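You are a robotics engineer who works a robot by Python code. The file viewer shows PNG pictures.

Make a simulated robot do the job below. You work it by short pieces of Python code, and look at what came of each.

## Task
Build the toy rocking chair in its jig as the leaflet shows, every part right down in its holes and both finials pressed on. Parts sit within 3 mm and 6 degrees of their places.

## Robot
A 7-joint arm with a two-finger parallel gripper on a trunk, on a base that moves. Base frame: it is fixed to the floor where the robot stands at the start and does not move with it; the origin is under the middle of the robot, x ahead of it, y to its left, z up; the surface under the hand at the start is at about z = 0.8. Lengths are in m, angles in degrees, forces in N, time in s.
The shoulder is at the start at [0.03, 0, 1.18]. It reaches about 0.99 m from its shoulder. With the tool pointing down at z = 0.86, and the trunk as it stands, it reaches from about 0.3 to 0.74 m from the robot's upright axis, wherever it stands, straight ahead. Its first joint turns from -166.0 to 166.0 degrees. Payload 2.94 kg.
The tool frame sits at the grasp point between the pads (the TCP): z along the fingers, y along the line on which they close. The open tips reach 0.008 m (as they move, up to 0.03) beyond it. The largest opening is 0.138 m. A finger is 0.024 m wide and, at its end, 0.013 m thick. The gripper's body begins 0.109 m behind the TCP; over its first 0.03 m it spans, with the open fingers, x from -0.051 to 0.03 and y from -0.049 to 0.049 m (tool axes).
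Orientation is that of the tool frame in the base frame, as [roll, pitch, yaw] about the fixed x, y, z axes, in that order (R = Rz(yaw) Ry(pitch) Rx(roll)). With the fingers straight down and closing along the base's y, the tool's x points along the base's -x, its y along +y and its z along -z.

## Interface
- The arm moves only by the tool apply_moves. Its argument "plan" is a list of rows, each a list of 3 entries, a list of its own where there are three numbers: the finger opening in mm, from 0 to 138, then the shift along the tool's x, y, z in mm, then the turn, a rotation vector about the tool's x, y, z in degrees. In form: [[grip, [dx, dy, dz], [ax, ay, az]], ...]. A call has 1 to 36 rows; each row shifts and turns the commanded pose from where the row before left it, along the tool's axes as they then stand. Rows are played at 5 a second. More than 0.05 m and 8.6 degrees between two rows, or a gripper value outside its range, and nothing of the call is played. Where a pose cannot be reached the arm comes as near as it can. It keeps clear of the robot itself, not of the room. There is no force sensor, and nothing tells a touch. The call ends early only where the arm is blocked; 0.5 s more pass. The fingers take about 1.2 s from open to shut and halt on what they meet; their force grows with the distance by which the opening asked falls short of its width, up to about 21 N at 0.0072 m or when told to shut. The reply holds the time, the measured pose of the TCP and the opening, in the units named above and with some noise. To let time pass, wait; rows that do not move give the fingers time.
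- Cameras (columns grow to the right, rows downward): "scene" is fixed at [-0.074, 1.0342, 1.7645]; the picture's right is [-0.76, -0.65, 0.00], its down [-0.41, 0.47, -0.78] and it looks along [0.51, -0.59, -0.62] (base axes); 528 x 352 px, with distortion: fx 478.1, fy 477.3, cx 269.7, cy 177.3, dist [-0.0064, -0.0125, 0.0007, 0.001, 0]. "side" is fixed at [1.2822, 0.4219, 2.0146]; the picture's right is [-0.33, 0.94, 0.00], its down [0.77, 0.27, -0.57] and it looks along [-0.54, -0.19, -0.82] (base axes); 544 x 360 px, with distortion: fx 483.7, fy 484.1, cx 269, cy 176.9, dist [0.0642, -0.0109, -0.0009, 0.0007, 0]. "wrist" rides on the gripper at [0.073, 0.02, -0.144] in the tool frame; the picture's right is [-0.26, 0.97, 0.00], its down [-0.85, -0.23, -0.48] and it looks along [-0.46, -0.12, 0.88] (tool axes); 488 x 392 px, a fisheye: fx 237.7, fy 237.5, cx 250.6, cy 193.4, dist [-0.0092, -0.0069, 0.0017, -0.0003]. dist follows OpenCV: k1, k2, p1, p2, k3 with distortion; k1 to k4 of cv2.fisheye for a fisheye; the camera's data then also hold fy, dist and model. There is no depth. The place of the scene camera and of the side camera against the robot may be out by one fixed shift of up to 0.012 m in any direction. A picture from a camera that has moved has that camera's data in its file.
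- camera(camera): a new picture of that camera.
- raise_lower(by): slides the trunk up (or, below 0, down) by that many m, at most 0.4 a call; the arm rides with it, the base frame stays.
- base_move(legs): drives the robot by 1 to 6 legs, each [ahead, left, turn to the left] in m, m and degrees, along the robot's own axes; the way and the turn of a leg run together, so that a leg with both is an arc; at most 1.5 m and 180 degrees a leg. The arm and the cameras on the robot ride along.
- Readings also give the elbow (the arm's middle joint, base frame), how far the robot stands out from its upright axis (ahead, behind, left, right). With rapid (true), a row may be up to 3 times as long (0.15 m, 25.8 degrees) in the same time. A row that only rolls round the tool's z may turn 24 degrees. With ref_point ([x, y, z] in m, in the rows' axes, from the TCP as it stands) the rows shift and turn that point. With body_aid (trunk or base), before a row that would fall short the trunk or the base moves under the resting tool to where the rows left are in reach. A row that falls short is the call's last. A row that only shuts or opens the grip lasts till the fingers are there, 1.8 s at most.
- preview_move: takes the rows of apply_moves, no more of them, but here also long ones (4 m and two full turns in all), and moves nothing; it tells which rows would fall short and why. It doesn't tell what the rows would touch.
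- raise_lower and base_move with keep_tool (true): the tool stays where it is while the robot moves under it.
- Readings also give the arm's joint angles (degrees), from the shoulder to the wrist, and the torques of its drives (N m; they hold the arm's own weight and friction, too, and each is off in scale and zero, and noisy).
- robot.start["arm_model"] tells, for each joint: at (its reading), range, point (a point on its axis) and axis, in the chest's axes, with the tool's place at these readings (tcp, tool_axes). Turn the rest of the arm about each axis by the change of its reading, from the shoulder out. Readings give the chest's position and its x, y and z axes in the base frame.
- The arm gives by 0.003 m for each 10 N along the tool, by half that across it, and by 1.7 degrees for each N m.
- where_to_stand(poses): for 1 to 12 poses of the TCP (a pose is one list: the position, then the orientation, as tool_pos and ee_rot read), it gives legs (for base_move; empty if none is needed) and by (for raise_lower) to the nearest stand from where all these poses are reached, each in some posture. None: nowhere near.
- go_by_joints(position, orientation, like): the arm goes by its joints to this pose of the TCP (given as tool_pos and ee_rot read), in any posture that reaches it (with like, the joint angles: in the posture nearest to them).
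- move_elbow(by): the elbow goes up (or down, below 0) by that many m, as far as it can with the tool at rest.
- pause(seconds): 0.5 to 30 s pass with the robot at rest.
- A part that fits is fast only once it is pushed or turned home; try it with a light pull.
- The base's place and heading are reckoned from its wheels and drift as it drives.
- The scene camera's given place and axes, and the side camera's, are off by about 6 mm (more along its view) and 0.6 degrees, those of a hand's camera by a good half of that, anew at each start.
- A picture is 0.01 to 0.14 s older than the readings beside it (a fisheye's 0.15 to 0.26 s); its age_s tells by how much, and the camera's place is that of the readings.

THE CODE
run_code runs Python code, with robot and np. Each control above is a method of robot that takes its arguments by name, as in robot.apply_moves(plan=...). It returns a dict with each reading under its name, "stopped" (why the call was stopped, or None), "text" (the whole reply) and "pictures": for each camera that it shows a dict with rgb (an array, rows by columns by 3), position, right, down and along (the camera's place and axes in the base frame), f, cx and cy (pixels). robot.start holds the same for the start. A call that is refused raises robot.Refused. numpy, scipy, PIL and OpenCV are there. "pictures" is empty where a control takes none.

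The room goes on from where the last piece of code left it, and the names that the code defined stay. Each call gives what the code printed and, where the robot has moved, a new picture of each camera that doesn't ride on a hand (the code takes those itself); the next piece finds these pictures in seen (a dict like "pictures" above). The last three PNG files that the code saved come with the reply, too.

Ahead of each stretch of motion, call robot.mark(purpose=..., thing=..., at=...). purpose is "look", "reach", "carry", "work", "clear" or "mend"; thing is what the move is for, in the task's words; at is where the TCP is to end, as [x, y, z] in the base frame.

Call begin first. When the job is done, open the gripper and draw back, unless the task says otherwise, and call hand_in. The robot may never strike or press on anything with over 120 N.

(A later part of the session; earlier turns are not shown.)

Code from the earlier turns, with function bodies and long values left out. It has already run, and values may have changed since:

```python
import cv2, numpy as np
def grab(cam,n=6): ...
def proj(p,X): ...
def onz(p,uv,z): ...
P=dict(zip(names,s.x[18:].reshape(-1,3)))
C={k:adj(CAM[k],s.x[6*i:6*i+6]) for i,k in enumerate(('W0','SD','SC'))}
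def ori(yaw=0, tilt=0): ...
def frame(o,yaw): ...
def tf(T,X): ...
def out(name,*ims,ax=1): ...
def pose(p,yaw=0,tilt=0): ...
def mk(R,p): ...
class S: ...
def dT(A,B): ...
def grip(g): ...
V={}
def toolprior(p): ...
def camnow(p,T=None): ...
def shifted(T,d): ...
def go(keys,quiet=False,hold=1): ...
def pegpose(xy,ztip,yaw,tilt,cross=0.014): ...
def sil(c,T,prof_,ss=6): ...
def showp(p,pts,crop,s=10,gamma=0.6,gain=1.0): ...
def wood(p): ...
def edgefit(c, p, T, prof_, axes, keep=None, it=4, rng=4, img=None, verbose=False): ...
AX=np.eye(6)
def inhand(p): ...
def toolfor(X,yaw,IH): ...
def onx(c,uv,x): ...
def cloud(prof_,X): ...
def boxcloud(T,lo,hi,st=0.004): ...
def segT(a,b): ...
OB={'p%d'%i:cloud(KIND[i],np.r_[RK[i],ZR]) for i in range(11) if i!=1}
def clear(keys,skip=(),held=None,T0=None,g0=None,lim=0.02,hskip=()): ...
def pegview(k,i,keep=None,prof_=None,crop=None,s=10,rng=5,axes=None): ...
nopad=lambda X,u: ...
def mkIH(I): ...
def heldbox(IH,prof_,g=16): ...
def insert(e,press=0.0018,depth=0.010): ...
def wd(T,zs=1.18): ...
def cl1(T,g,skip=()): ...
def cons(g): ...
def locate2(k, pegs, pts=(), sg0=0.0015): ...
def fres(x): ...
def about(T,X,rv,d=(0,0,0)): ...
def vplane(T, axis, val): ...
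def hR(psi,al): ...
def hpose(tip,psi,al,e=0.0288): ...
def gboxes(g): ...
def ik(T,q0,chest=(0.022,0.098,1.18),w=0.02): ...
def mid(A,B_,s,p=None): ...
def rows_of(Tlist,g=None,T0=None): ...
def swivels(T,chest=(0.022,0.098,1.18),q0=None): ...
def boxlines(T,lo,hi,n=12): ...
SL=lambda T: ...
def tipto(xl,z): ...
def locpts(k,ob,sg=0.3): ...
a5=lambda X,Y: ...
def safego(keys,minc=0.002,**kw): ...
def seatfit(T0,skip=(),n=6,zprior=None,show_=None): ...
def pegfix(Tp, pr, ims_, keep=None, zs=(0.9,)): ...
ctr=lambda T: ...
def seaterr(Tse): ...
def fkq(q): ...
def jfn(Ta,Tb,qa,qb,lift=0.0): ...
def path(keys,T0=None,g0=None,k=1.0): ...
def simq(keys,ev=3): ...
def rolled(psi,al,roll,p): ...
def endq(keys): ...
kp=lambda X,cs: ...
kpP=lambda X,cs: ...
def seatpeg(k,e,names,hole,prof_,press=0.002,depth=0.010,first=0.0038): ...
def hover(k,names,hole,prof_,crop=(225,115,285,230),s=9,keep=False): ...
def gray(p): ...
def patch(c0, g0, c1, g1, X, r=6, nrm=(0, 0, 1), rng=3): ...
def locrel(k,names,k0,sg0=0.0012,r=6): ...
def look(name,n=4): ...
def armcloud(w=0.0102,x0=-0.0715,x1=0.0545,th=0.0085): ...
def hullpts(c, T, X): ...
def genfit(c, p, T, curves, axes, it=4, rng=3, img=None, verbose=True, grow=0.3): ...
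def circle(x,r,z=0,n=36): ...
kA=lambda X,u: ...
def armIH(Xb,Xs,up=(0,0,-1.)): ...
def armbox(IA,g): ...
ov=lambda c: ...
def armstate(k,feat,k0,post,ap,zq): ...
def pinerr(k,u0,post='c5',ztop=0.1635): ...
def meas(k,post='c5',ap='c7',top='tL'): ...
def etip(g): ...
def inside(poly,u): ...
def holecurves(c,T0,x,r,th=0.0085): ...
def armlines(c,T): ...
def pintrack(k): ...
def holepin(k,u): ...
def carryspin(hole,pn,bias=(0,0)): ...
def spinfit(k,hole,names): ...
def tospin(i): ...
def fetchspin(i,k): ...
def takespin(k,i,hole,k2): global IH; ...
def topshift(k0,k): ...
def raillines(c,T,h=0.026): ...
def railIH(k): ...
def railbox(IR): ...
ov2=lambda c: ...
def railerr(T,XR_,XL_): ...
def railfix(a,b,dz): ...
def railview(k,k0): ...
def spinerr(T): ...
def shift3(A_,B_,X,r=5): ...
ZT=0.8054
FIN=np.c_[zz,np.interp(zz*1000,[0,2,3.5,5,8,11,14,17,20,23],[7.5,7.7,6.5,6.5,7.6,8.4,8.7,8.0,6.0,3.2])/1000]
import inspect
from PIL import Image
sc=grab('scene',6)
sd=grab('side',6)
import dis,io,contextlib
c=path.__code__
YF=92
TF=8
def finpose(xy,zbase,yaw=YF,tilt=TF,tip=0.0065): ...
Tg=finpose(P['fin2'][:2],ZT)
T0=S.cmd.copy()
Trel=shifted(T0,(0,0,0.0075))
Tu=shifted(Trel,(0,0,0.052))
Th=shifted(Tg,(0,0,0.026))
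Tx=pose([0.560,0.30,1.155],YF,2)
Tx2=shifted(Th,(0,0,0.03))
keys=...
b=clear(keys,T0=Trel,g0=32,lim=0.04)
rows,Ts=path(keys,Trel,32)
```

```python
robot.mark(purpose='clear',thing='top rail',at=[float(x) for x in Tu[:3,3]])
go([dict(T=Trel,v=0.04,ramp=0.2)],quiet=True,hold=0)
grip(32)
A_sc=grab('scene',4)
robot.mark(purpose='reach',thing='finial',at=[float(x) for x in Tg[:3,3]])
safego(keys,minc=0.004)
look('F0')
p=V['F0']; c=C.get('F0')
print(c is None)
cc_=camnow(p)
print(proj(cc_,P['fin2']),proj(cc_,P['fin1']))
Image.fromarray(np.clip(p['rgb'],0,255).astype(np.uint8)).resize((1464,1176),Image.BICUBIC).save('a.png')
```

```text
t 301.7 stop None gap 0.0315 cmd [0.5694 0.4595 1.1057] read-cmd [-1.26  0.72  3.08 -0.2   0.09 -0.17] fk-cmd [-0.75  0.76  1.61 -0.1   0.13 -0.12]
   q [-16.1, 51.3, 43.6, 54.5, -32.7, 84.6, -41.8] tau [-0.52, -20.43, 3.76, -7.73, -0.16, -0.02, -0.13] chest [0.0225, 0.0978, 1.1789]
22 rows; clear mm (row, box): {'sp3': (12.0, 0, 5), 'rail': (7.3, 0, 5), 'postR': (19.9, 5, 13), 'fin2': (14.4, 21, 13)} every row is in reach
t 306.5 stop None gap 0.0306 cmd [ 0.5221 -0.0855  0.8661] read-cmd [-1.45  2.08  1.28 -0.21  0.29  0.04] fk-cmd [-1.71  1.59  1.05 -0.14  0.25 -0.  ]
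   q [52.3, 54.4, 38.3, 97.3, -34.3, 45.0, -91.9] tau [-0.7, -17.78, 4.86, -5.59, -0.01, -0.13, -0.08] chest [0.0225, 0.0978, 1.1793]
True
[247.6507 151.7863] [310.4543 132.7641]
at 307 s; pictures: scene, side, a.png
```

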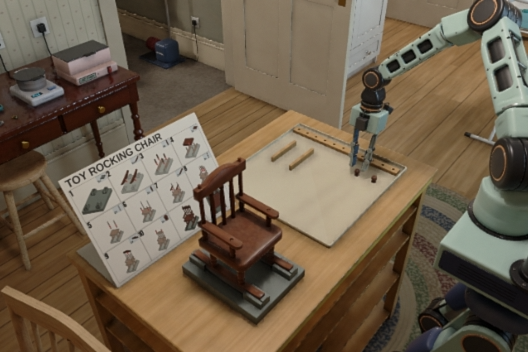

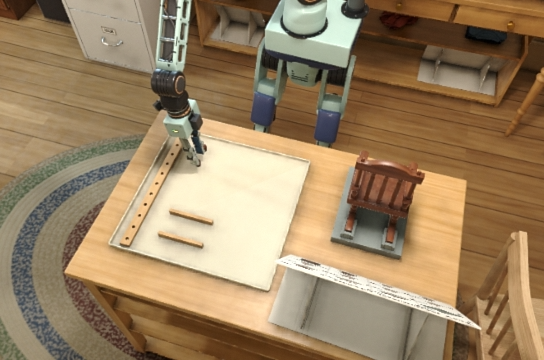

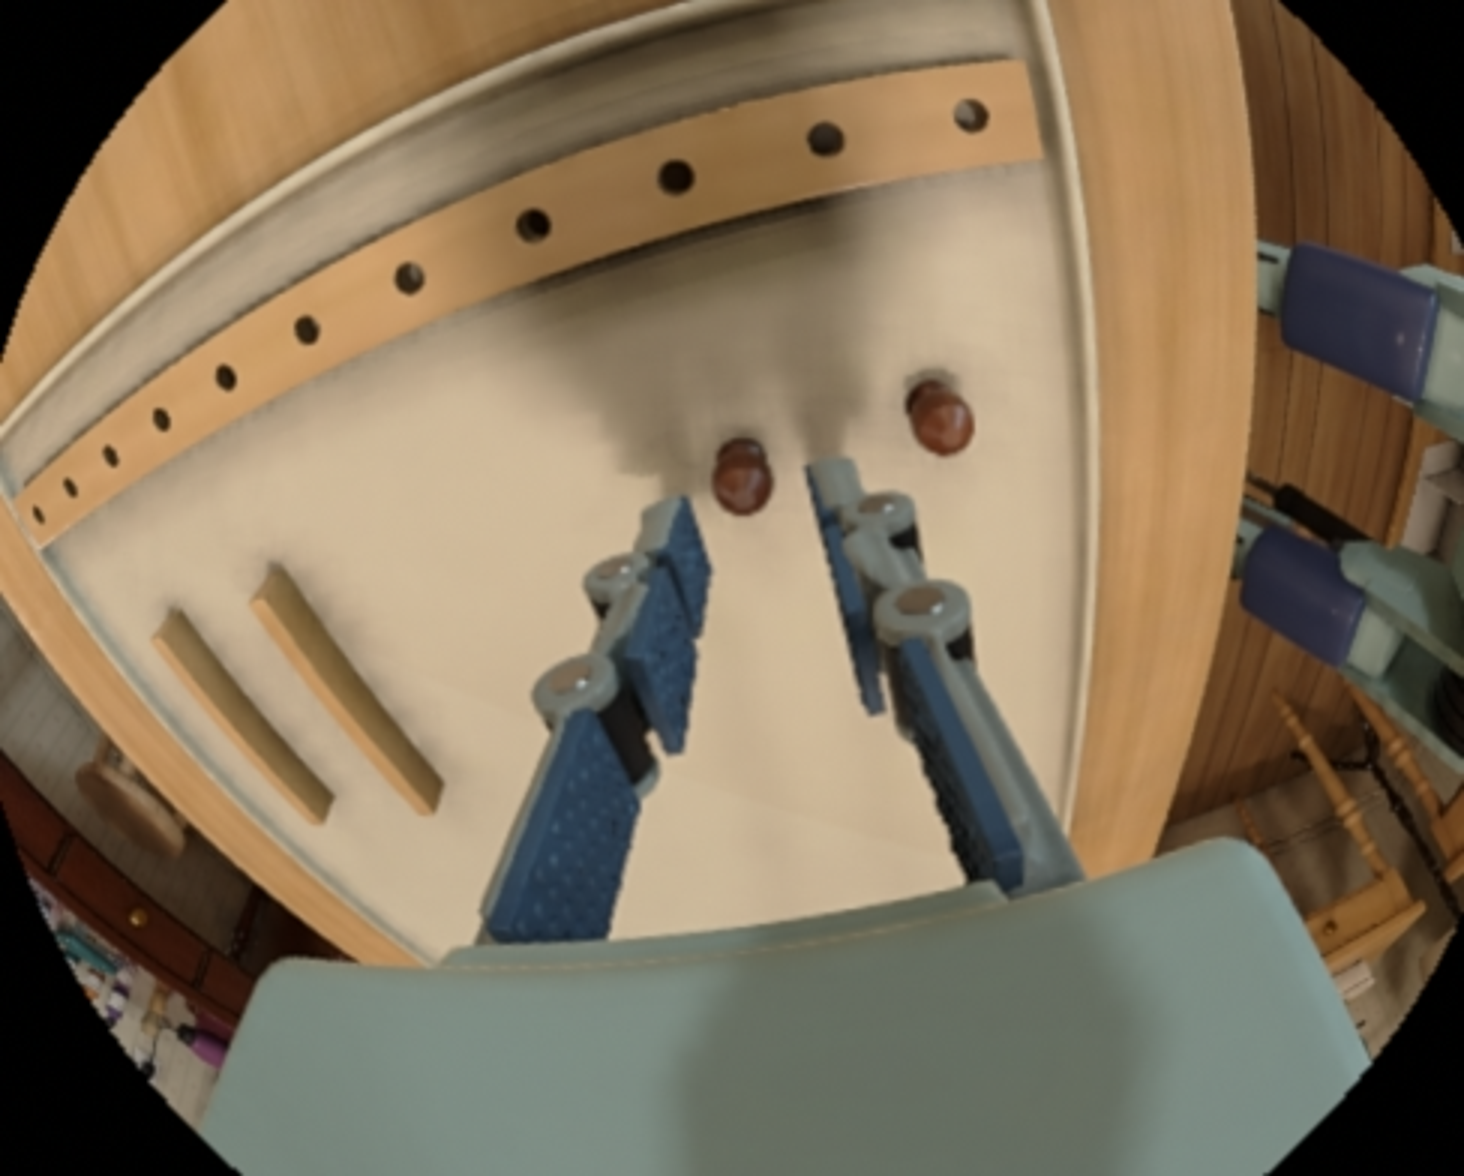

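```python
print(AX)
dis.dis(takespin) if False else None
p=V['F0']; c=C['F0']=camnow(p)
ims=[]
FT_={}
for nm in ['fin2','fin1']:
    T=frame(P[nm],0)
    r_=edgefit(c,p,T,FIN,AX[:2],rng=4,verbose=True)
    print(type(r_), len(r_))
    Tn_=r_[0]; FT_[nm]=Tn_
    print(nm,np.round(Tn_[:3,3],4),np.round((Tn_[:3,3]-P[nm])*1000,2))
    u=proj(c,P[nm]+[0,0,0.01]).astype(int)
    ims.append(showp(p,sil(c,Tn_,FIN),(u[0]-25,u[1]-25,u[0]+25,u[1]+25),s=14,gamma=0.7))
out('a.png',*ims)
Tt_=toolprior(p); print(np.round(dT(S.cmd,Tt_),4))
print(np.round(tf(np.linalg.inv(Tt_),FT_['fin2'][:3,3])*1000,2))
```

```text
[[1. 0. 0. 0. 0. 0.]
 [0. 1. 0. 0. 0. 0.]
 [0. 0. 1. 0. 0. 0.]
 [0. 0. 0. 1. 0. 0.]
 [0. 0. 0. 0. 1. 0.]
 [0. 0. 0. 0. 0. 1.]]
  n 97 / 97 rms 0.28 grow px 0.07
<class 'tuple'> 2
fin2 [ 0.5232 -0.0811  0.8054] [1.27 1.41 0.  ]
Traceback (most recent call last):
  File "code212", line 14, in <module>
    ims.append(showp(p,sil(c,Tn_,FIN),(u[0]-25,u[1]-25,u[0]+25,u[1]+25),s=14,gamma=0.7))
               ~~~~~^^^^^^^^^^^^^^^^^^^^^^^^^^^^^^^^^^^^^^^^^^^^^^^^^^^^^^^^^^^^^^^^^^^
  File "code31", line 21, in showp
    x,y=int(round((u[0]-crop[0]+0.5)*s-0.5)),int(round((u[1]-crop[1]+0.5)*s-0.5))
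                   ~^^^
IndexError: invalid index to scalar variable.
at 307 s; pictures: none, as the robot has not moved
```

```python
s_=sil(c,Tn_,FIN); print(type(s_), np.shape(s_) if not isinstance(s_,(tuple,list)) else [np.shape(x) for x in s_])
print(type(r_[1]), np.shape(r_[1]) if not isinstance(r_[1],(tuple,list,dict)) else r_[1])
ims=[]
for nm in ['fin2','fin1']:
    T=frame(P[nm],0)
    r_=edgefit(c,p,T,FIN,AX[:2],rng=4,verbose=True)
    Tn_=r_[0]; FT_[nm]=Tn_
    print(nm,np.round(Tn_[:3,3],4),np.round((Tn_[:3,3]-P[nm])*1000,2))
    u=proj(c,P[nm]+[0,0,0.01]).astype(int)
    ims.append(showp(p,[(sil(c,Tn_,FIN)[::3],(0,255,0))] if False else [r_[1]],(u[0]-25,u[1]-25,u[0]+25,u[1]+25),s=14,gamma=0.7))
out('a.png',*ims)
Tt_=toolprior(p); print(np.round(dT(S.cmd,Tt_),4))
print(np.round(tf(np.linalg.inv(Tt_),FT_['fin2'][:3,3])*1000,2))
```

```text
<class 'numpy.ndarray'> (385, 2)
<class 'numpy.ndarray'> (97, 2)
  n 97 / 97 rms 0.28 grow px 0.07
fin2 [ 0.5232 -0.0811  0.8054] [1.27 1.41 0.  ]
  n 94 / 96 rms 0.2 grow px 0.24
fin1 [ 0.463  -0.0871  0.8054] [0.63 1.74 0.  ]
[ 1.6296 -1.5672 -1.852   0.1727 -0.2826 -0.0421]
[ 5.89 -3.21 62.34]
at 307 s; pictures: a.png
```

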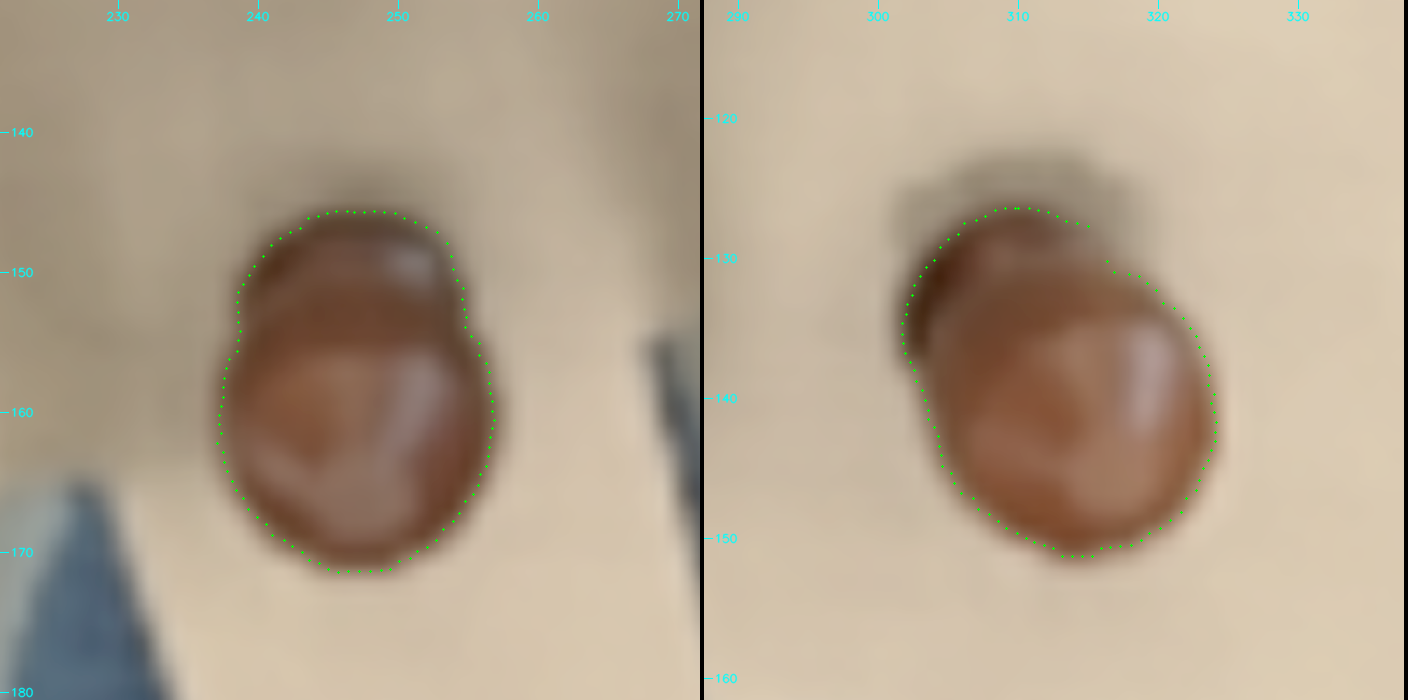

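```python
P['fin2']=FT_['fin2'][:3,3].copy(); P['fin1']=FT_['fin1'][:3,3].copy()
Tt_=toolprior(p)
want=finpose(P['fin2'][:2]+np.array([-0.0003,0]),ZT)
d=want[:3,3]-Tt_[:3,3]
print(np.round(d*1000,2))
Tg=shifted(S.cmd,d+np.array([0.0000,0,0.0003]))
print(np.round(Tg[:3,3],4))
keys=[dict(T=Tg,v=0.05,ramp=0.35)]
OBf2=OB.pop('fin2')
safego(keys,minc=0.002)
look('F1'); p=V['F1']; c=C['F1']=camnow(p)
Tn_,pt=edgefit(c,p,frame(P['fin2'],0),FIN,AX[:2],rng=3,verbose=True)
Tt_=toolprior(p)
print(np.round(Tn_[:3,3],4), np.round(tf(np.linalg.inv(Tt_),Tn_[:3,3])*1000,2))
out('a.png',showp(p,[pt],(210,140,300,230),s=10,gamma=0.7))
```

```text
[  2.6   -0.15 -27.85]
[ 0.5246 -0.0856  0.8386]
5 rows; clear mm (row, box): {'table': (2.4, 4, 5)} every row is in reach
t 307.8 stop None gap 0.0306 cmd [ 0.5246 -0.0856  0.8386] read-cmd [-2.65  1.43  1.83 -0.21  0.29  0.04] fk-cmd [-1.92  0.5   0.55 -0.19  0.31  0.  ]
   q [50.8, 57.6, 36.3, 95.9, -35.7, 42.9, -91.5] tau [-0.49, -18.32, 4.85, -5.46, 0.01, -0.12, -0.14] chest [0.0224, 0.0978, 1.1793]
  n 112 / 112 rms 0.34 grow px 0.24
[ 0.5223 -0.081   0.8054] [ 1.53  0.21 34.67]
at 308 s; pictures: scene, side, a.png
```

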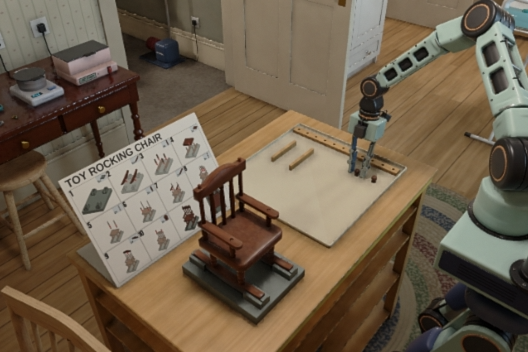

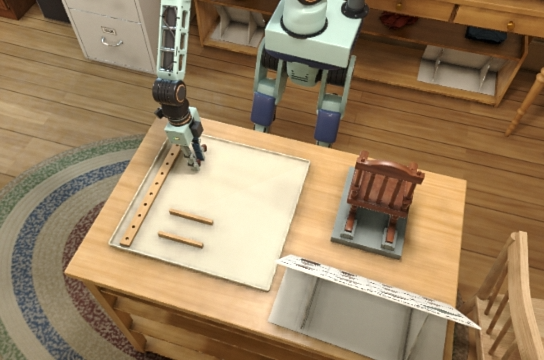

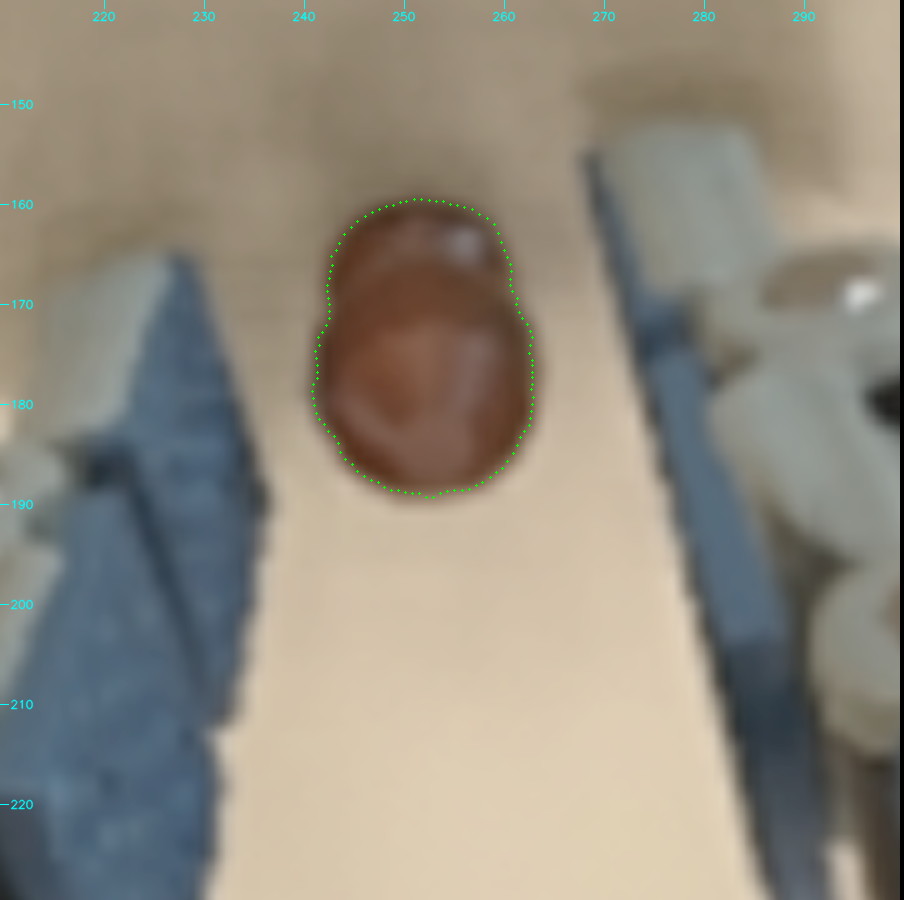

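```python
grip(0)
look('F2'); p=V['F2']; c=C['F2']=camnow(p)
print(S.r['finger_gap'])
Tn_,pt=edgefit(c,p,frame(P['fin2'],0),FIN,AX[:2],rng=3,verbose=True)
Tt_=toolprior(p)
print(np.round(Tn_[:3,3],4), np.round(tf(np.linalg.inv(Tt_),Tn_[:3,3])*1000,2))
out('a.png',showp(p,[pt],(220,145,290,205),s=14,gamma=0.7))
```

```text
t 308.6 stop None gap 0.0179 cmd [ 0.5246 -0.0856  0.8386] read-cmd [-0.35  1.63  0.83  0.1  -0.1   0.09] fk-cmd [-1.32  1.48  0.34  0.2  -0.1   0.03]
   q [51.2, 57.7, 36.6, 96.1, -35.6, 42.5, -91.8] tau [-0.08, -18.07, 4.99, -5.35, 0.02, -0.1, -0.11] chest [0.0225, 0.0978, 1.1793]
0.0179
  n 113 / 113 rms 0.41 grow px 0.27
[ 0.5241 -0.0803  0.8054] [ 1.38 -0.32 34.08]
at 309 s; pictures: scene, side, a.png
```

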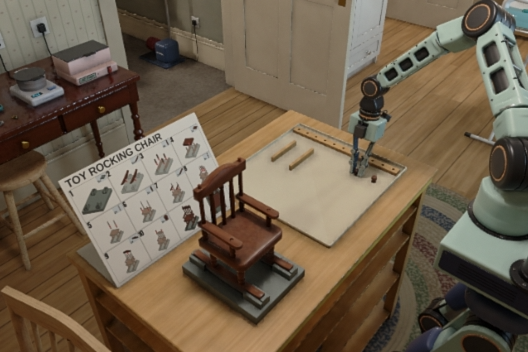

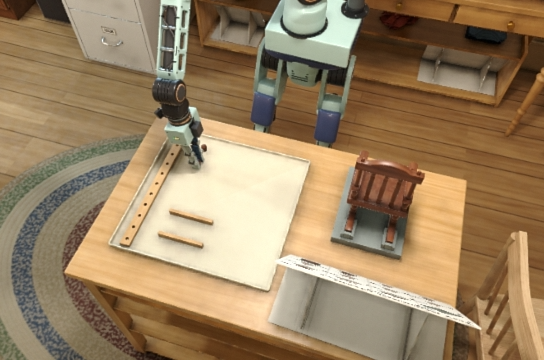

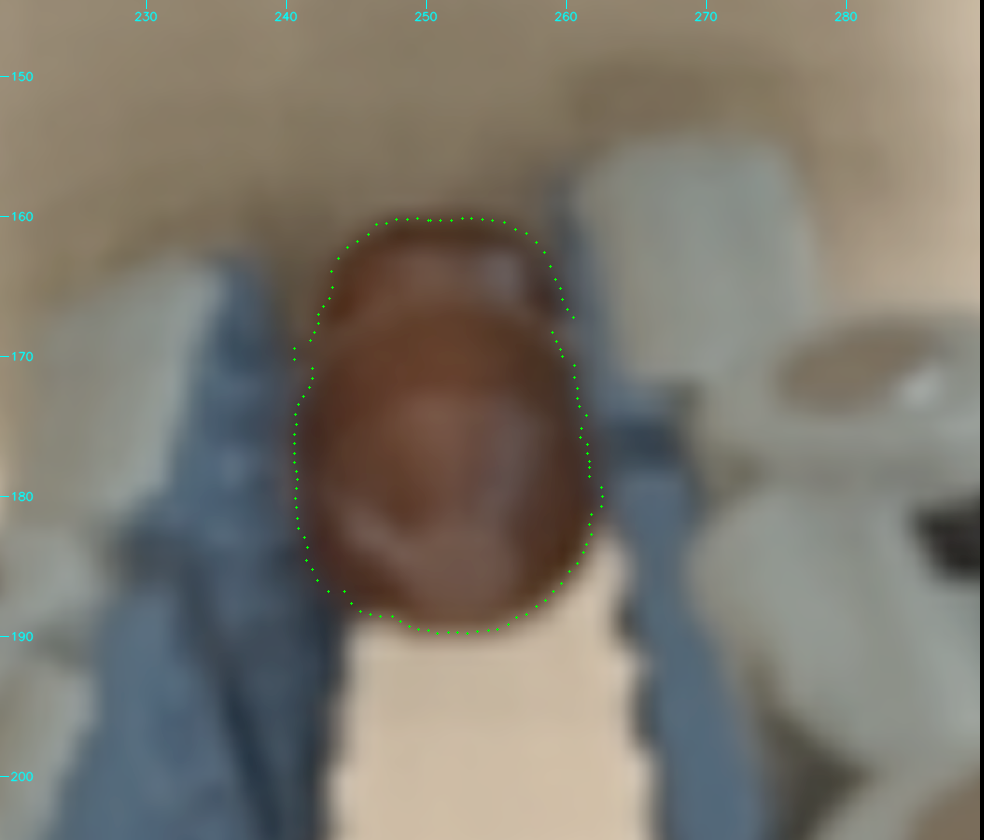

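```python
def finIH(x,z,tilt=TF):
    R=ori(0,tilt).T
    return mk(R,np.array([x,-0.0003,z]))
IH=finIH(0.00145,0.0343)
print(np.round(np.linalg.inv(Tt_)@frame(Tn_[:3,3],YF),4)); print(np.round(IH,4))
PL=np.array([0.5653,0.5248,1.1096]); PR=np.array([0.5697,0.397,1.1094])
def carryfin(Pin,h=0.022):
    Th=toolfor(Pin+[0,0,h],YF,IH)
    T1=shifted(S.cmd,(0,0,0.04))
    Tv=shifted(Th,(0,0,0.012)); Tv[1,3]=0.27; Tv[0,3]=0.55
    keys=[dict(T=T1,v=0.12,ramp=0.35),dict(T=Tv,v=0.23,ov=0.3,ramp=0.6),dict(T=shifted(Th,(0,0,0.010)),v=0.2,ov=0.55,ramp=0.6),dict(T=Th,v=0.04,ov=0.3,ramp=0.35)]
    return keys,Th
keys,Th=carryfin(PL)
rows,Ts=path(keys)
for r_,T in zip(rows,Ts): print(round(r_[0],1),np.round(T[:3,3],4),round(wd(T),3))
b=clear(keys,held=heldbox(IH,FIN),skip=('table',),lim=0.04)
```

```text
[[-0.9898 -0.0008 -0.1422  0.0014]
 [-0.0005  1.     -0.0021 -0.0003]
 [ 0.1422 -0.0021 -0.9898  0.0341]
 [ 0.      0.      0.      1.    ]]
[[-0.9903  0.     -0.1392  0.0014]
 [ 0.      1.      0.     -0.0003]
 [ 0.1392  0.     -0.9903  0.0343]
 [ 0.      0.      0.      1.    ]]
0.0 [ 0.5246 -0.0856  0.8436] 0.527
0.0 [ 0.5246 -0.0856  0.8635] 0.525
0.0 [ 0.5248 -0.0829  0.88  ] 0.523
0.0 [ 0.526  -0.0668  0.8944] 0.517
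0.0 [ 0.5281 -0.0367  0.9197] 0.507
0.0 [ 0.5305 -0.0029  0.9482] 0.501
0.0 [0.533  0.0309 0.9766] 0.498
0.0 [0.5354 0.0647 1.0051] 0.499
0.0 [0.5378 0.0985 1.0335] 0.503
0.0 [0.5402 0.1323 1.0619] 0.512
0.0 [0.5426 0.1661 1.0904] 0.524
0.0 [0.545  0.1999 1.1188] 0.54
0.0 [0.5474 0.2334 1.147 ] 0.558
0.0 [0.5496 0.2647 1.1686] 0.576
0.0 [0.5516 0.2971 1.177 ] 0.59
0.0 [0.5538 0.334  1.1773] 0.603
0.0 [0.5562 0.3724 1.177 ] 0.618
0.0 [0.5585 0.4108 1.1766] 0.636
0.0 [0.5608 0.4492 1.1763] 0.655
0.0 [0.563  0.4866 1.176 ] 0.675
0.0 [0.5646 0.5127 1.1758] 0.69
0.0 [0.5651 0.5212 1.1734] 0.694
0.0 [0.5651 0.5215 1.1675] 0.692
0.0 [0.5651 0.5215 1.1658] 0.691
24 rows; clear mm (row, box): {'fin1': (32.3, 0, 6), 'postR': (21.9, 17, 21), 'rail': (17.4, 19, 21), 'postL': (11.5, 23, 21)} every row is in reach
at 309 s; pictures: scene, side
```

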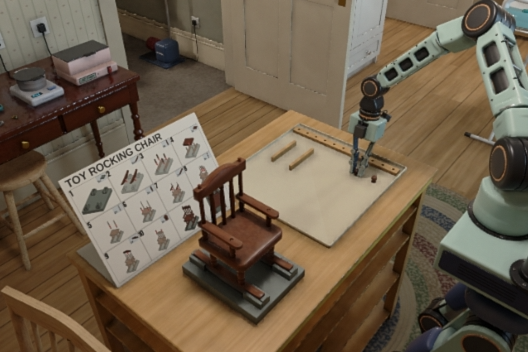

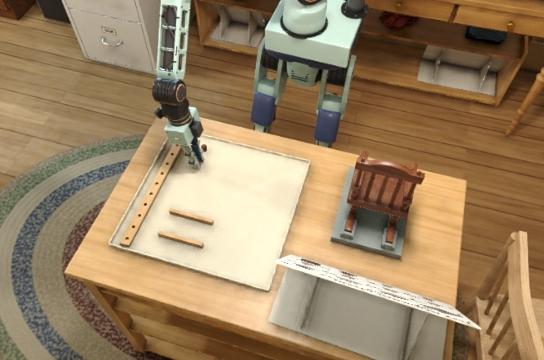

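```python
robot.mark(purpose='carry',thing='finial',at=[float(x) for x in toolfor(PL-[0,0,0.010],YF,IH)[:3,3]])
safego(keys,minc=0.004,held=heldbox(IH,FIN),skip=('table',))
look('F3',6); p=V['F3']; c=C['F3']=camnow(p); ch=inhand(p)
print(S.r['finger_gap'])
pts=[proj(c,PL+0.0036*np.c_[np.cos(np.linspace(0,6.28,24)),np.sin(np.linspace(0,6.28,24)),np.zeros(24)]), sil(ch,IH,FIN)[::5]]
out('a.png',showp(p,pts,(215,115,290,200),s=14,gamma=0.6))
Image.fromarray(np.clip(p['rgb'],0,255).astype(np.uint8)).resize((1464,1176),Image.BICUBIC).save('b.png')
```

```text
24 rows; clear mm (row, box): {'rail': (17.4, 19, 21), 'postL': (11.5, 23, 21)} every row is in reach
t 313.9 stop None gap 0.0179 cmd [0.5651 0.5215 1.1658] read-cmd [-0.32  0.85  2.03  0.09  0.2   0.03] fk-cmd [-0.89  0.51  1.46 -0.1   0.23  0.15]
   q [-22.9, 53.8, 44.4, 38.4, -29.0, 90.4, -43.1] tau [-0.81, -20.82, 3.22, -7.84, -0.01, -0.13, -0.15] chest [0.0226, 0.0978, 1.1792]
0.0179
at 314 s; pictures: scene, side, a.png, b.png
```

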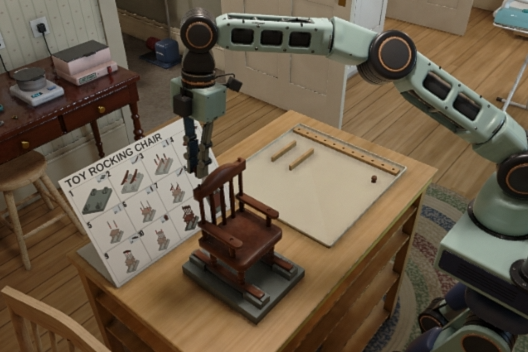

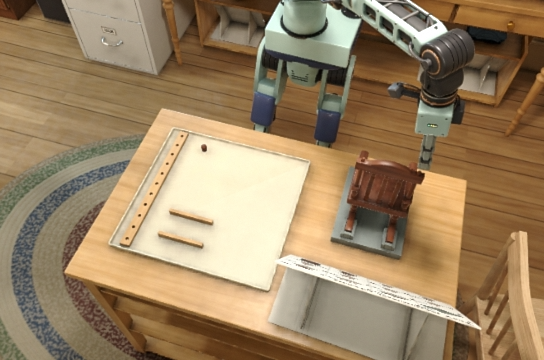

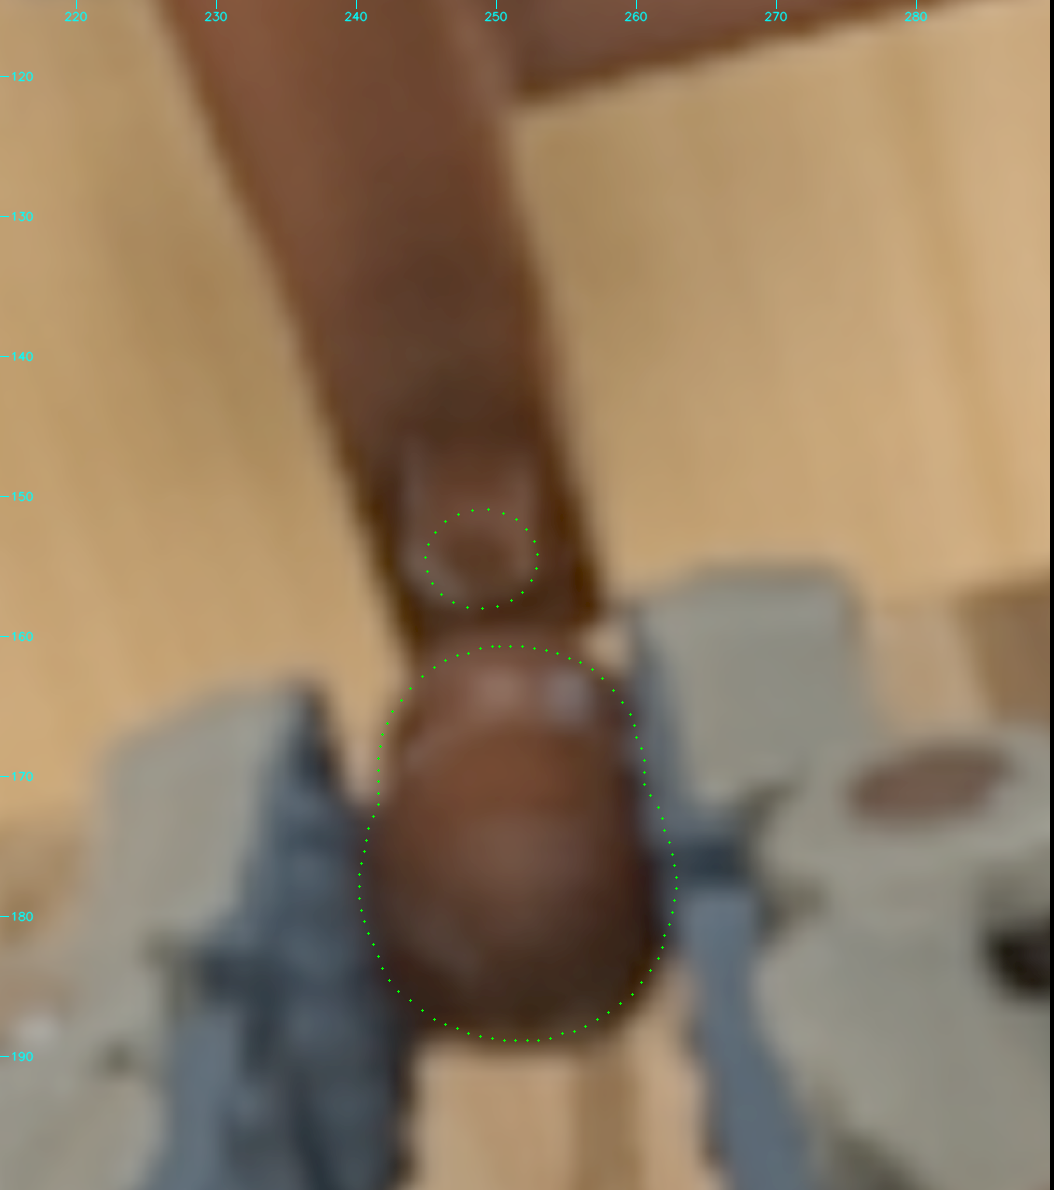

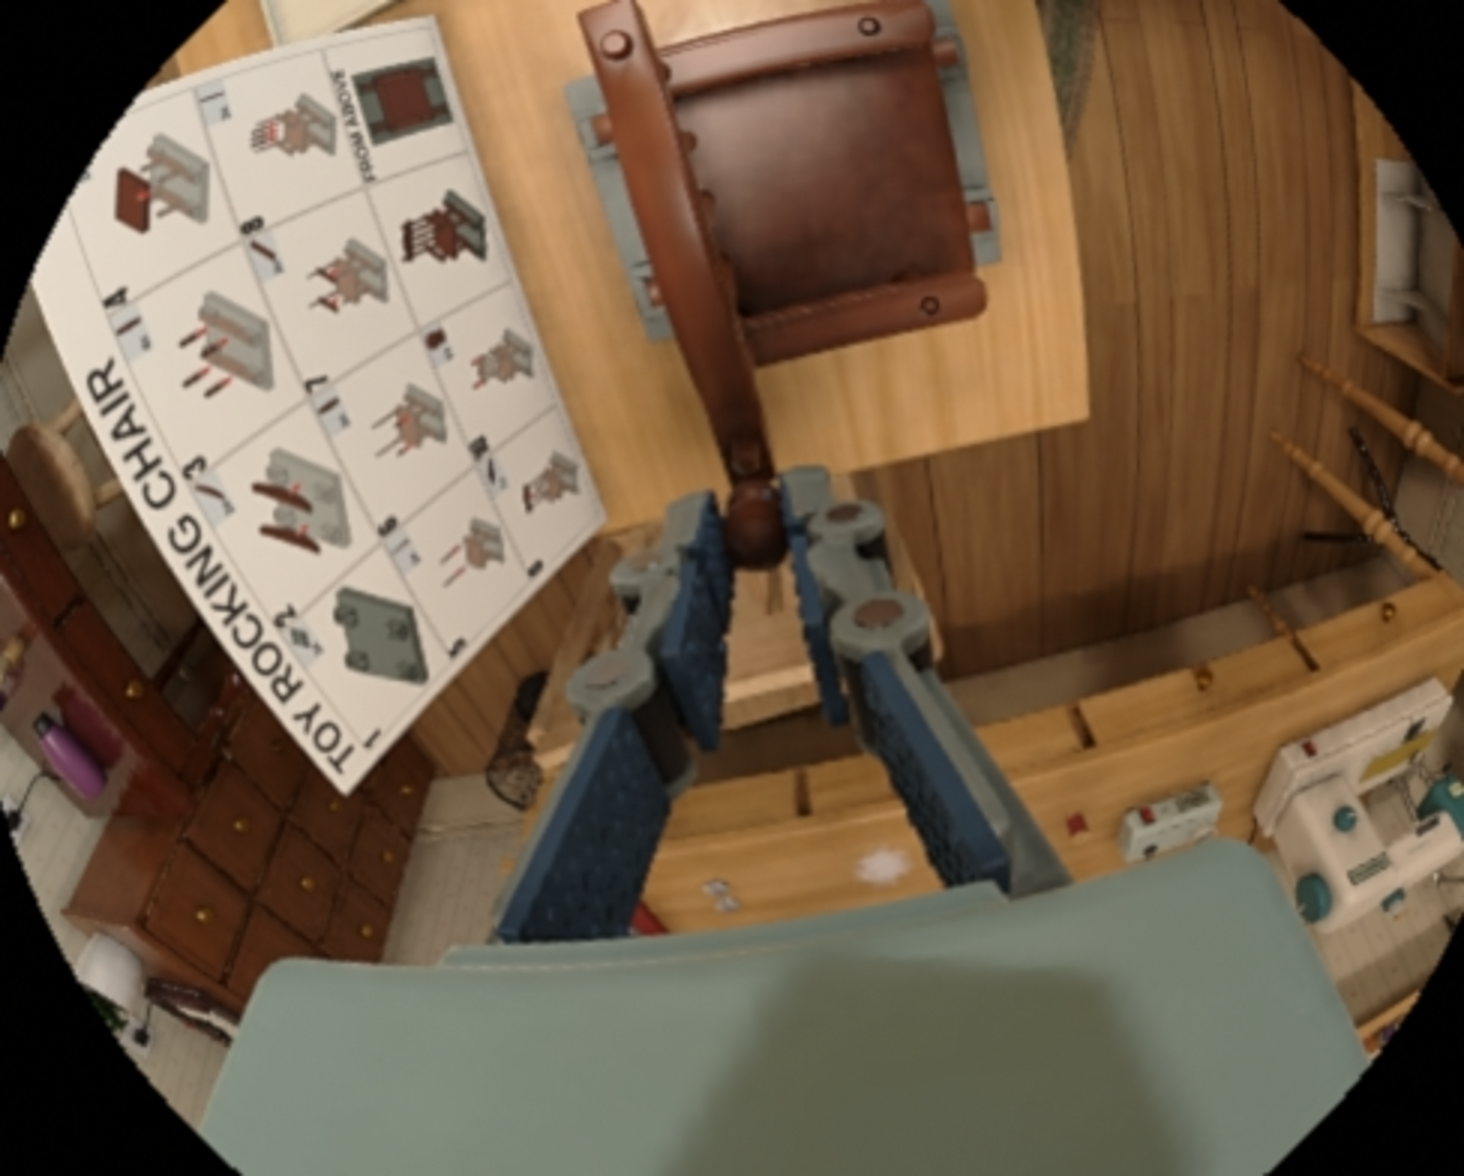

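```python
def enh(p,crop,s=20,lo=None,hi=None,pts=None):
    im=p['frgb'][crop[1]:crop[3],crop[0]:crop[2]].astype(np.float32)
    import cv2
    g=cv2.resize(im,None,fx=s,fy=s,interpolation=cv2.INTER_CUBIC)
    lo=np.percentile(im,1) if lo is None else lo; hi=np.percentile(im,70) if hi is None else hi
    g=(np.clip((g-lo)/(hi-lo),0,1)**0.8*255).astype(np.uint8).copy()
    for x in range(crop[0],crop[2]):
        if x%5==0: X=int((x-crop[0]+0.5)*s); cv2.line(g,(X,0),(X,8),(0,255,255),1); cv2.putText(g,str(x),(X-12,20),0,0.4,(0,255,255),1)
    for y in range(crop[1],crop[3]):
        if y%5==0: Y=int((y-crop[1]+0.5)*s); cv2.line(g,(0,Y),(8,Y),(0,255,255),1); cv2.putText(g,str(y),(10,Y+4),0,0.4,(0,255,255),1)
    for pp_,col in zip(pts or [],[(0,255,0),(255,255,0),(0,255,255),(255,0,255)]*3):
        for u in np.atleast_2d(pp_):
            cv2.circle(g,(int(round((u[0]-crop[0]+0.5)*s-0.5)),int(round((u[1]-crop[1]+0.5)*s-0.5))),1,col,-1)
    return g
print(p['frgb'].max(), p['frgb'][150,248])
out('a.png',enh(p,(234,138,266,176),s=24,lo=0,hi=110),enh(V['F2'],(234,138,266,176),s=24,lo=0,hi=130))
for nm,X,r in [('aL',P['aL'],0.004),('aR',P['aR'],0.004),('tR',PR,0.0036),('tL',PL,0.0036)]:
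    print(nm,np.round(proj(c,X),2))
out('b.png',enh(p,(190,0,225,35),s=14,lo=0,hi=170,pts=[proj(c,PR)]),enh(p,(272,0,307,35),s=14,lo=0,hi=170,pts=[proj(c,P['aR'])]),enh(p,(292,84,327,119),s=14,lo=0,hi=170,pts=[proj(c,P['aL'])]))
```

```text
241.0 [57.3333 28.5    17.    ]
aL [309.42 101.19]
aR [288.98   8.64]
tR [205.23  13.59]
tL [248.9  154.47]
at 314 s; pictures: a.png, b.png
```

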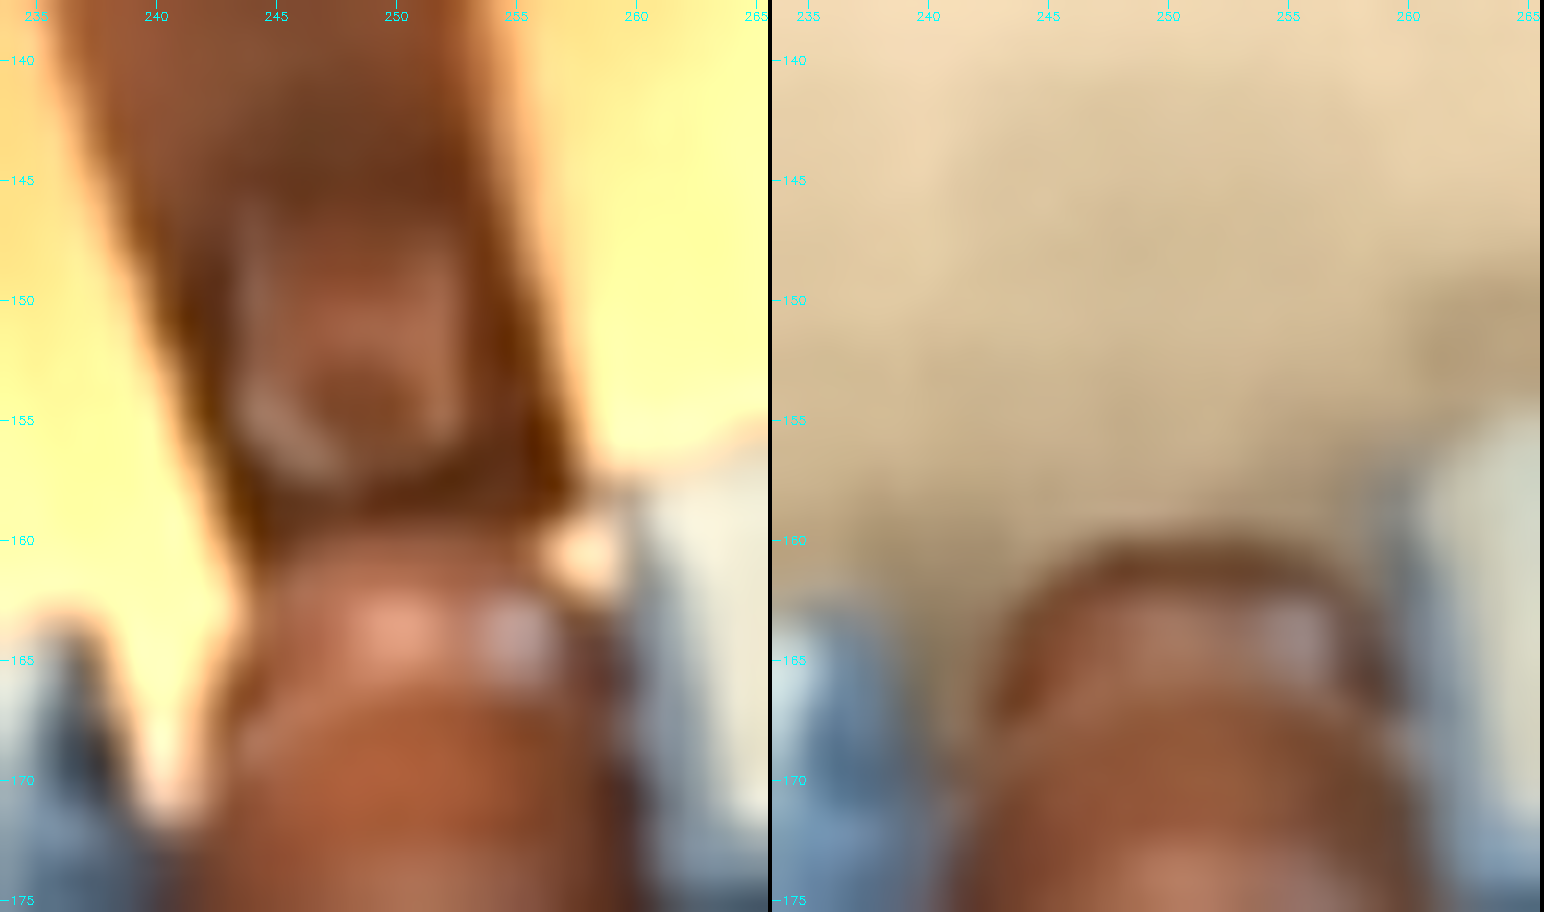

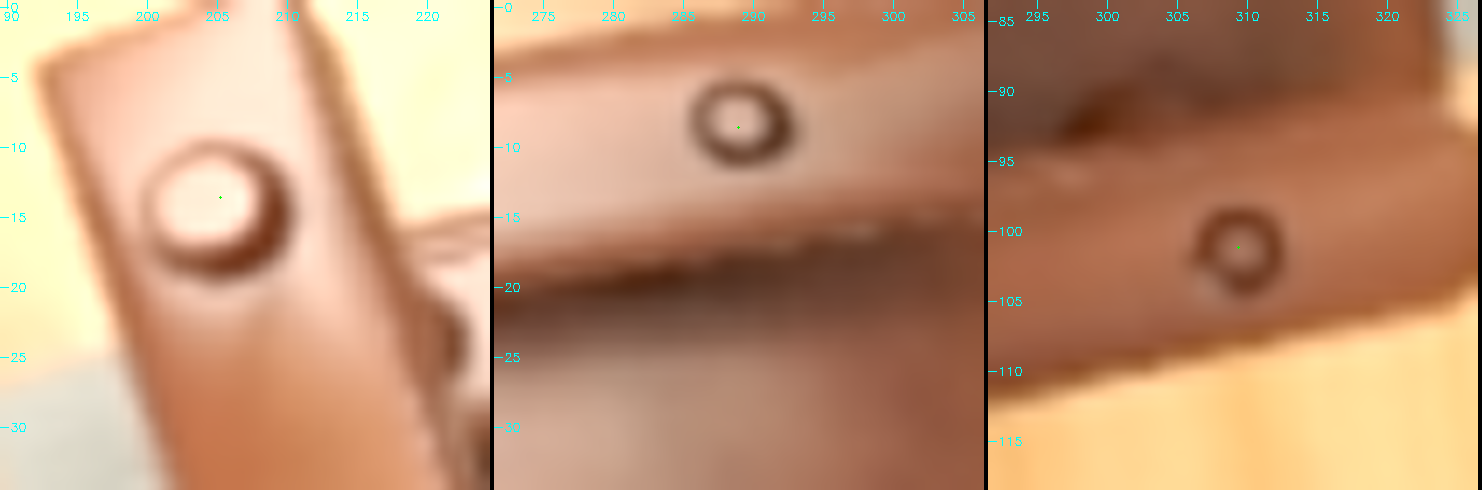

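```python
from scipy.optimize import least_squares
def solve_tool(p,obs,sg0=(0.0015,0.0015,0.0015),sr=0.25):
    T0=toolprior(p)
    def TT(x): return about(T0,T0[:3,3],x[3:6],x[:3]/1000)
    def f(x):
        c_=camnow(p,TT(x))
        r=[(proj(c_,X)-np.array(u))/s for X,u,s in obs]
        return np.r_[np.concatenate(r),x[:3]/1000/np.array(sg0),x[3:6]/sr]
    s=least_squares(f,np.zeros(6))
    cov=np.linalg.inv(s.jac.T@s.jac)
    return TT(s.x),s.x,s.fun,np.sqrt(np.diag(cov))
print(np.linalg.norm(PL-PR))
obs=[(PL,(248.2,154.6),0.2),(PR,(204.4,13.7),0.3),(P['aL'],(309.6,101.5),0.6),(P['aR'],(289.2,8.3),0.6)]
Ts_,x,fun,sd_=solve_tool(p,obs)
print(np.round(x,2),np.round(fun,1),np.round(sd_,2))
F=Ts_@IH
print('finial base - pin top mm',np.round((F[:3,3]-PL)*1000,2),'axis',np.round(F[:3,2],4))
F0=toolprior(p)@IH; X=onz(c,(248.2,154.6),1.1096)
print('prior',np.round((F0[:3,3]-X)*1000,2))
Ts2,x,fun,sd_=solve_tool(p,obs[:2]); F=Ts2@IH
print(np.round(x,2),np.round(fun,1),np.round(sd_,2),np.round((F[:3,3]-PL)*1000,2))
```

```text
0.12787587731859362
[-0.78  0.1  -0.23  0.   -0.18  0.02] [ 0.2  0.1  0.1 -0.2 -0.4 -0.4 -0.5  0.4 -0.5  0.1 -0.2  0.  -0.7  0.1] [0.26 0.34 0.46 0.2  0.18 0.11]
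finial base - pin top mm [-1.4   0.91 24.22] axis [ 0.0005 -0.0002  1.    ]
prior [-1.37  0.83 24.46]
[-0.6   0.08 -0.11  0.    0.02  0.  ] [ 0.  -0.  -0.   0.  -0.4  0.1 -0.1  0.   0.1  0. ] [0.3  0.37 0.48 0.24 0.25 0.12] [-1.35  0.89 24.35]
at 314 s; pictures: none, as the robot has not moved
```

```python
T1=shifted(S.cmd,(0.0014,-0.0009,-0.0212))
go([dict(T=T1,v=0.04,ramp=0.35)])
look('F4',6); p=V['F4']; c=C['F4']=camnow(p)
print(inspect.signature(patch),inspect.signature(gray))
for nm,X in [('aL',P['aL']),('aR',P['aR']),('tR',PR),('tL',PL)]:
    print(nm,np.round(proj(c,X),2))
out('a.png',enh(p,(230,138,270,176),s=20,lo=0,hi=130,pts=[proj(c,PL)]))
def crp(X,r=16):
    u=np.round(proj(c,X)).astype(int); y0=max(0,u[1]-r); return (u[0]-r,y0,u[0]+r,y0+2*r)
out('b.png',*[enh(p,crp(X),s=15,lo=0,hi=190,pts=[proj(c,X)]) for X in [PR,P['aR'],P['aL']]])
```

```text
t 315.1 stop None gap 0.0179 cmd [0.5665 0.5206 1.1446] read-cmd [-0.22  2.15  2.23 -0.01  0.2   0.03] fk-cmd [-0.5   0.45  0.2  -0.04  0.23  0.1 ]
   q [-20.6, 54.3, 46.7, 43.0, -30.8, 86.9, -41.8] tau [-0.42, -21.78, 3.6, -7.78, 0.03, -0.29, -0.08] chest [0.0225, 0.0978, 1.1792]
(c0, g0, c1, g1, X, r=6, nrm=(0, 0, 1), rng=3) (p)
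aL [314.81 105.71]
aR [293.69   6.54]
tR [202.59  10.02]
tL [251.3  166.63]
at 315 s; pictures: scene, side, a.png, b.png
```

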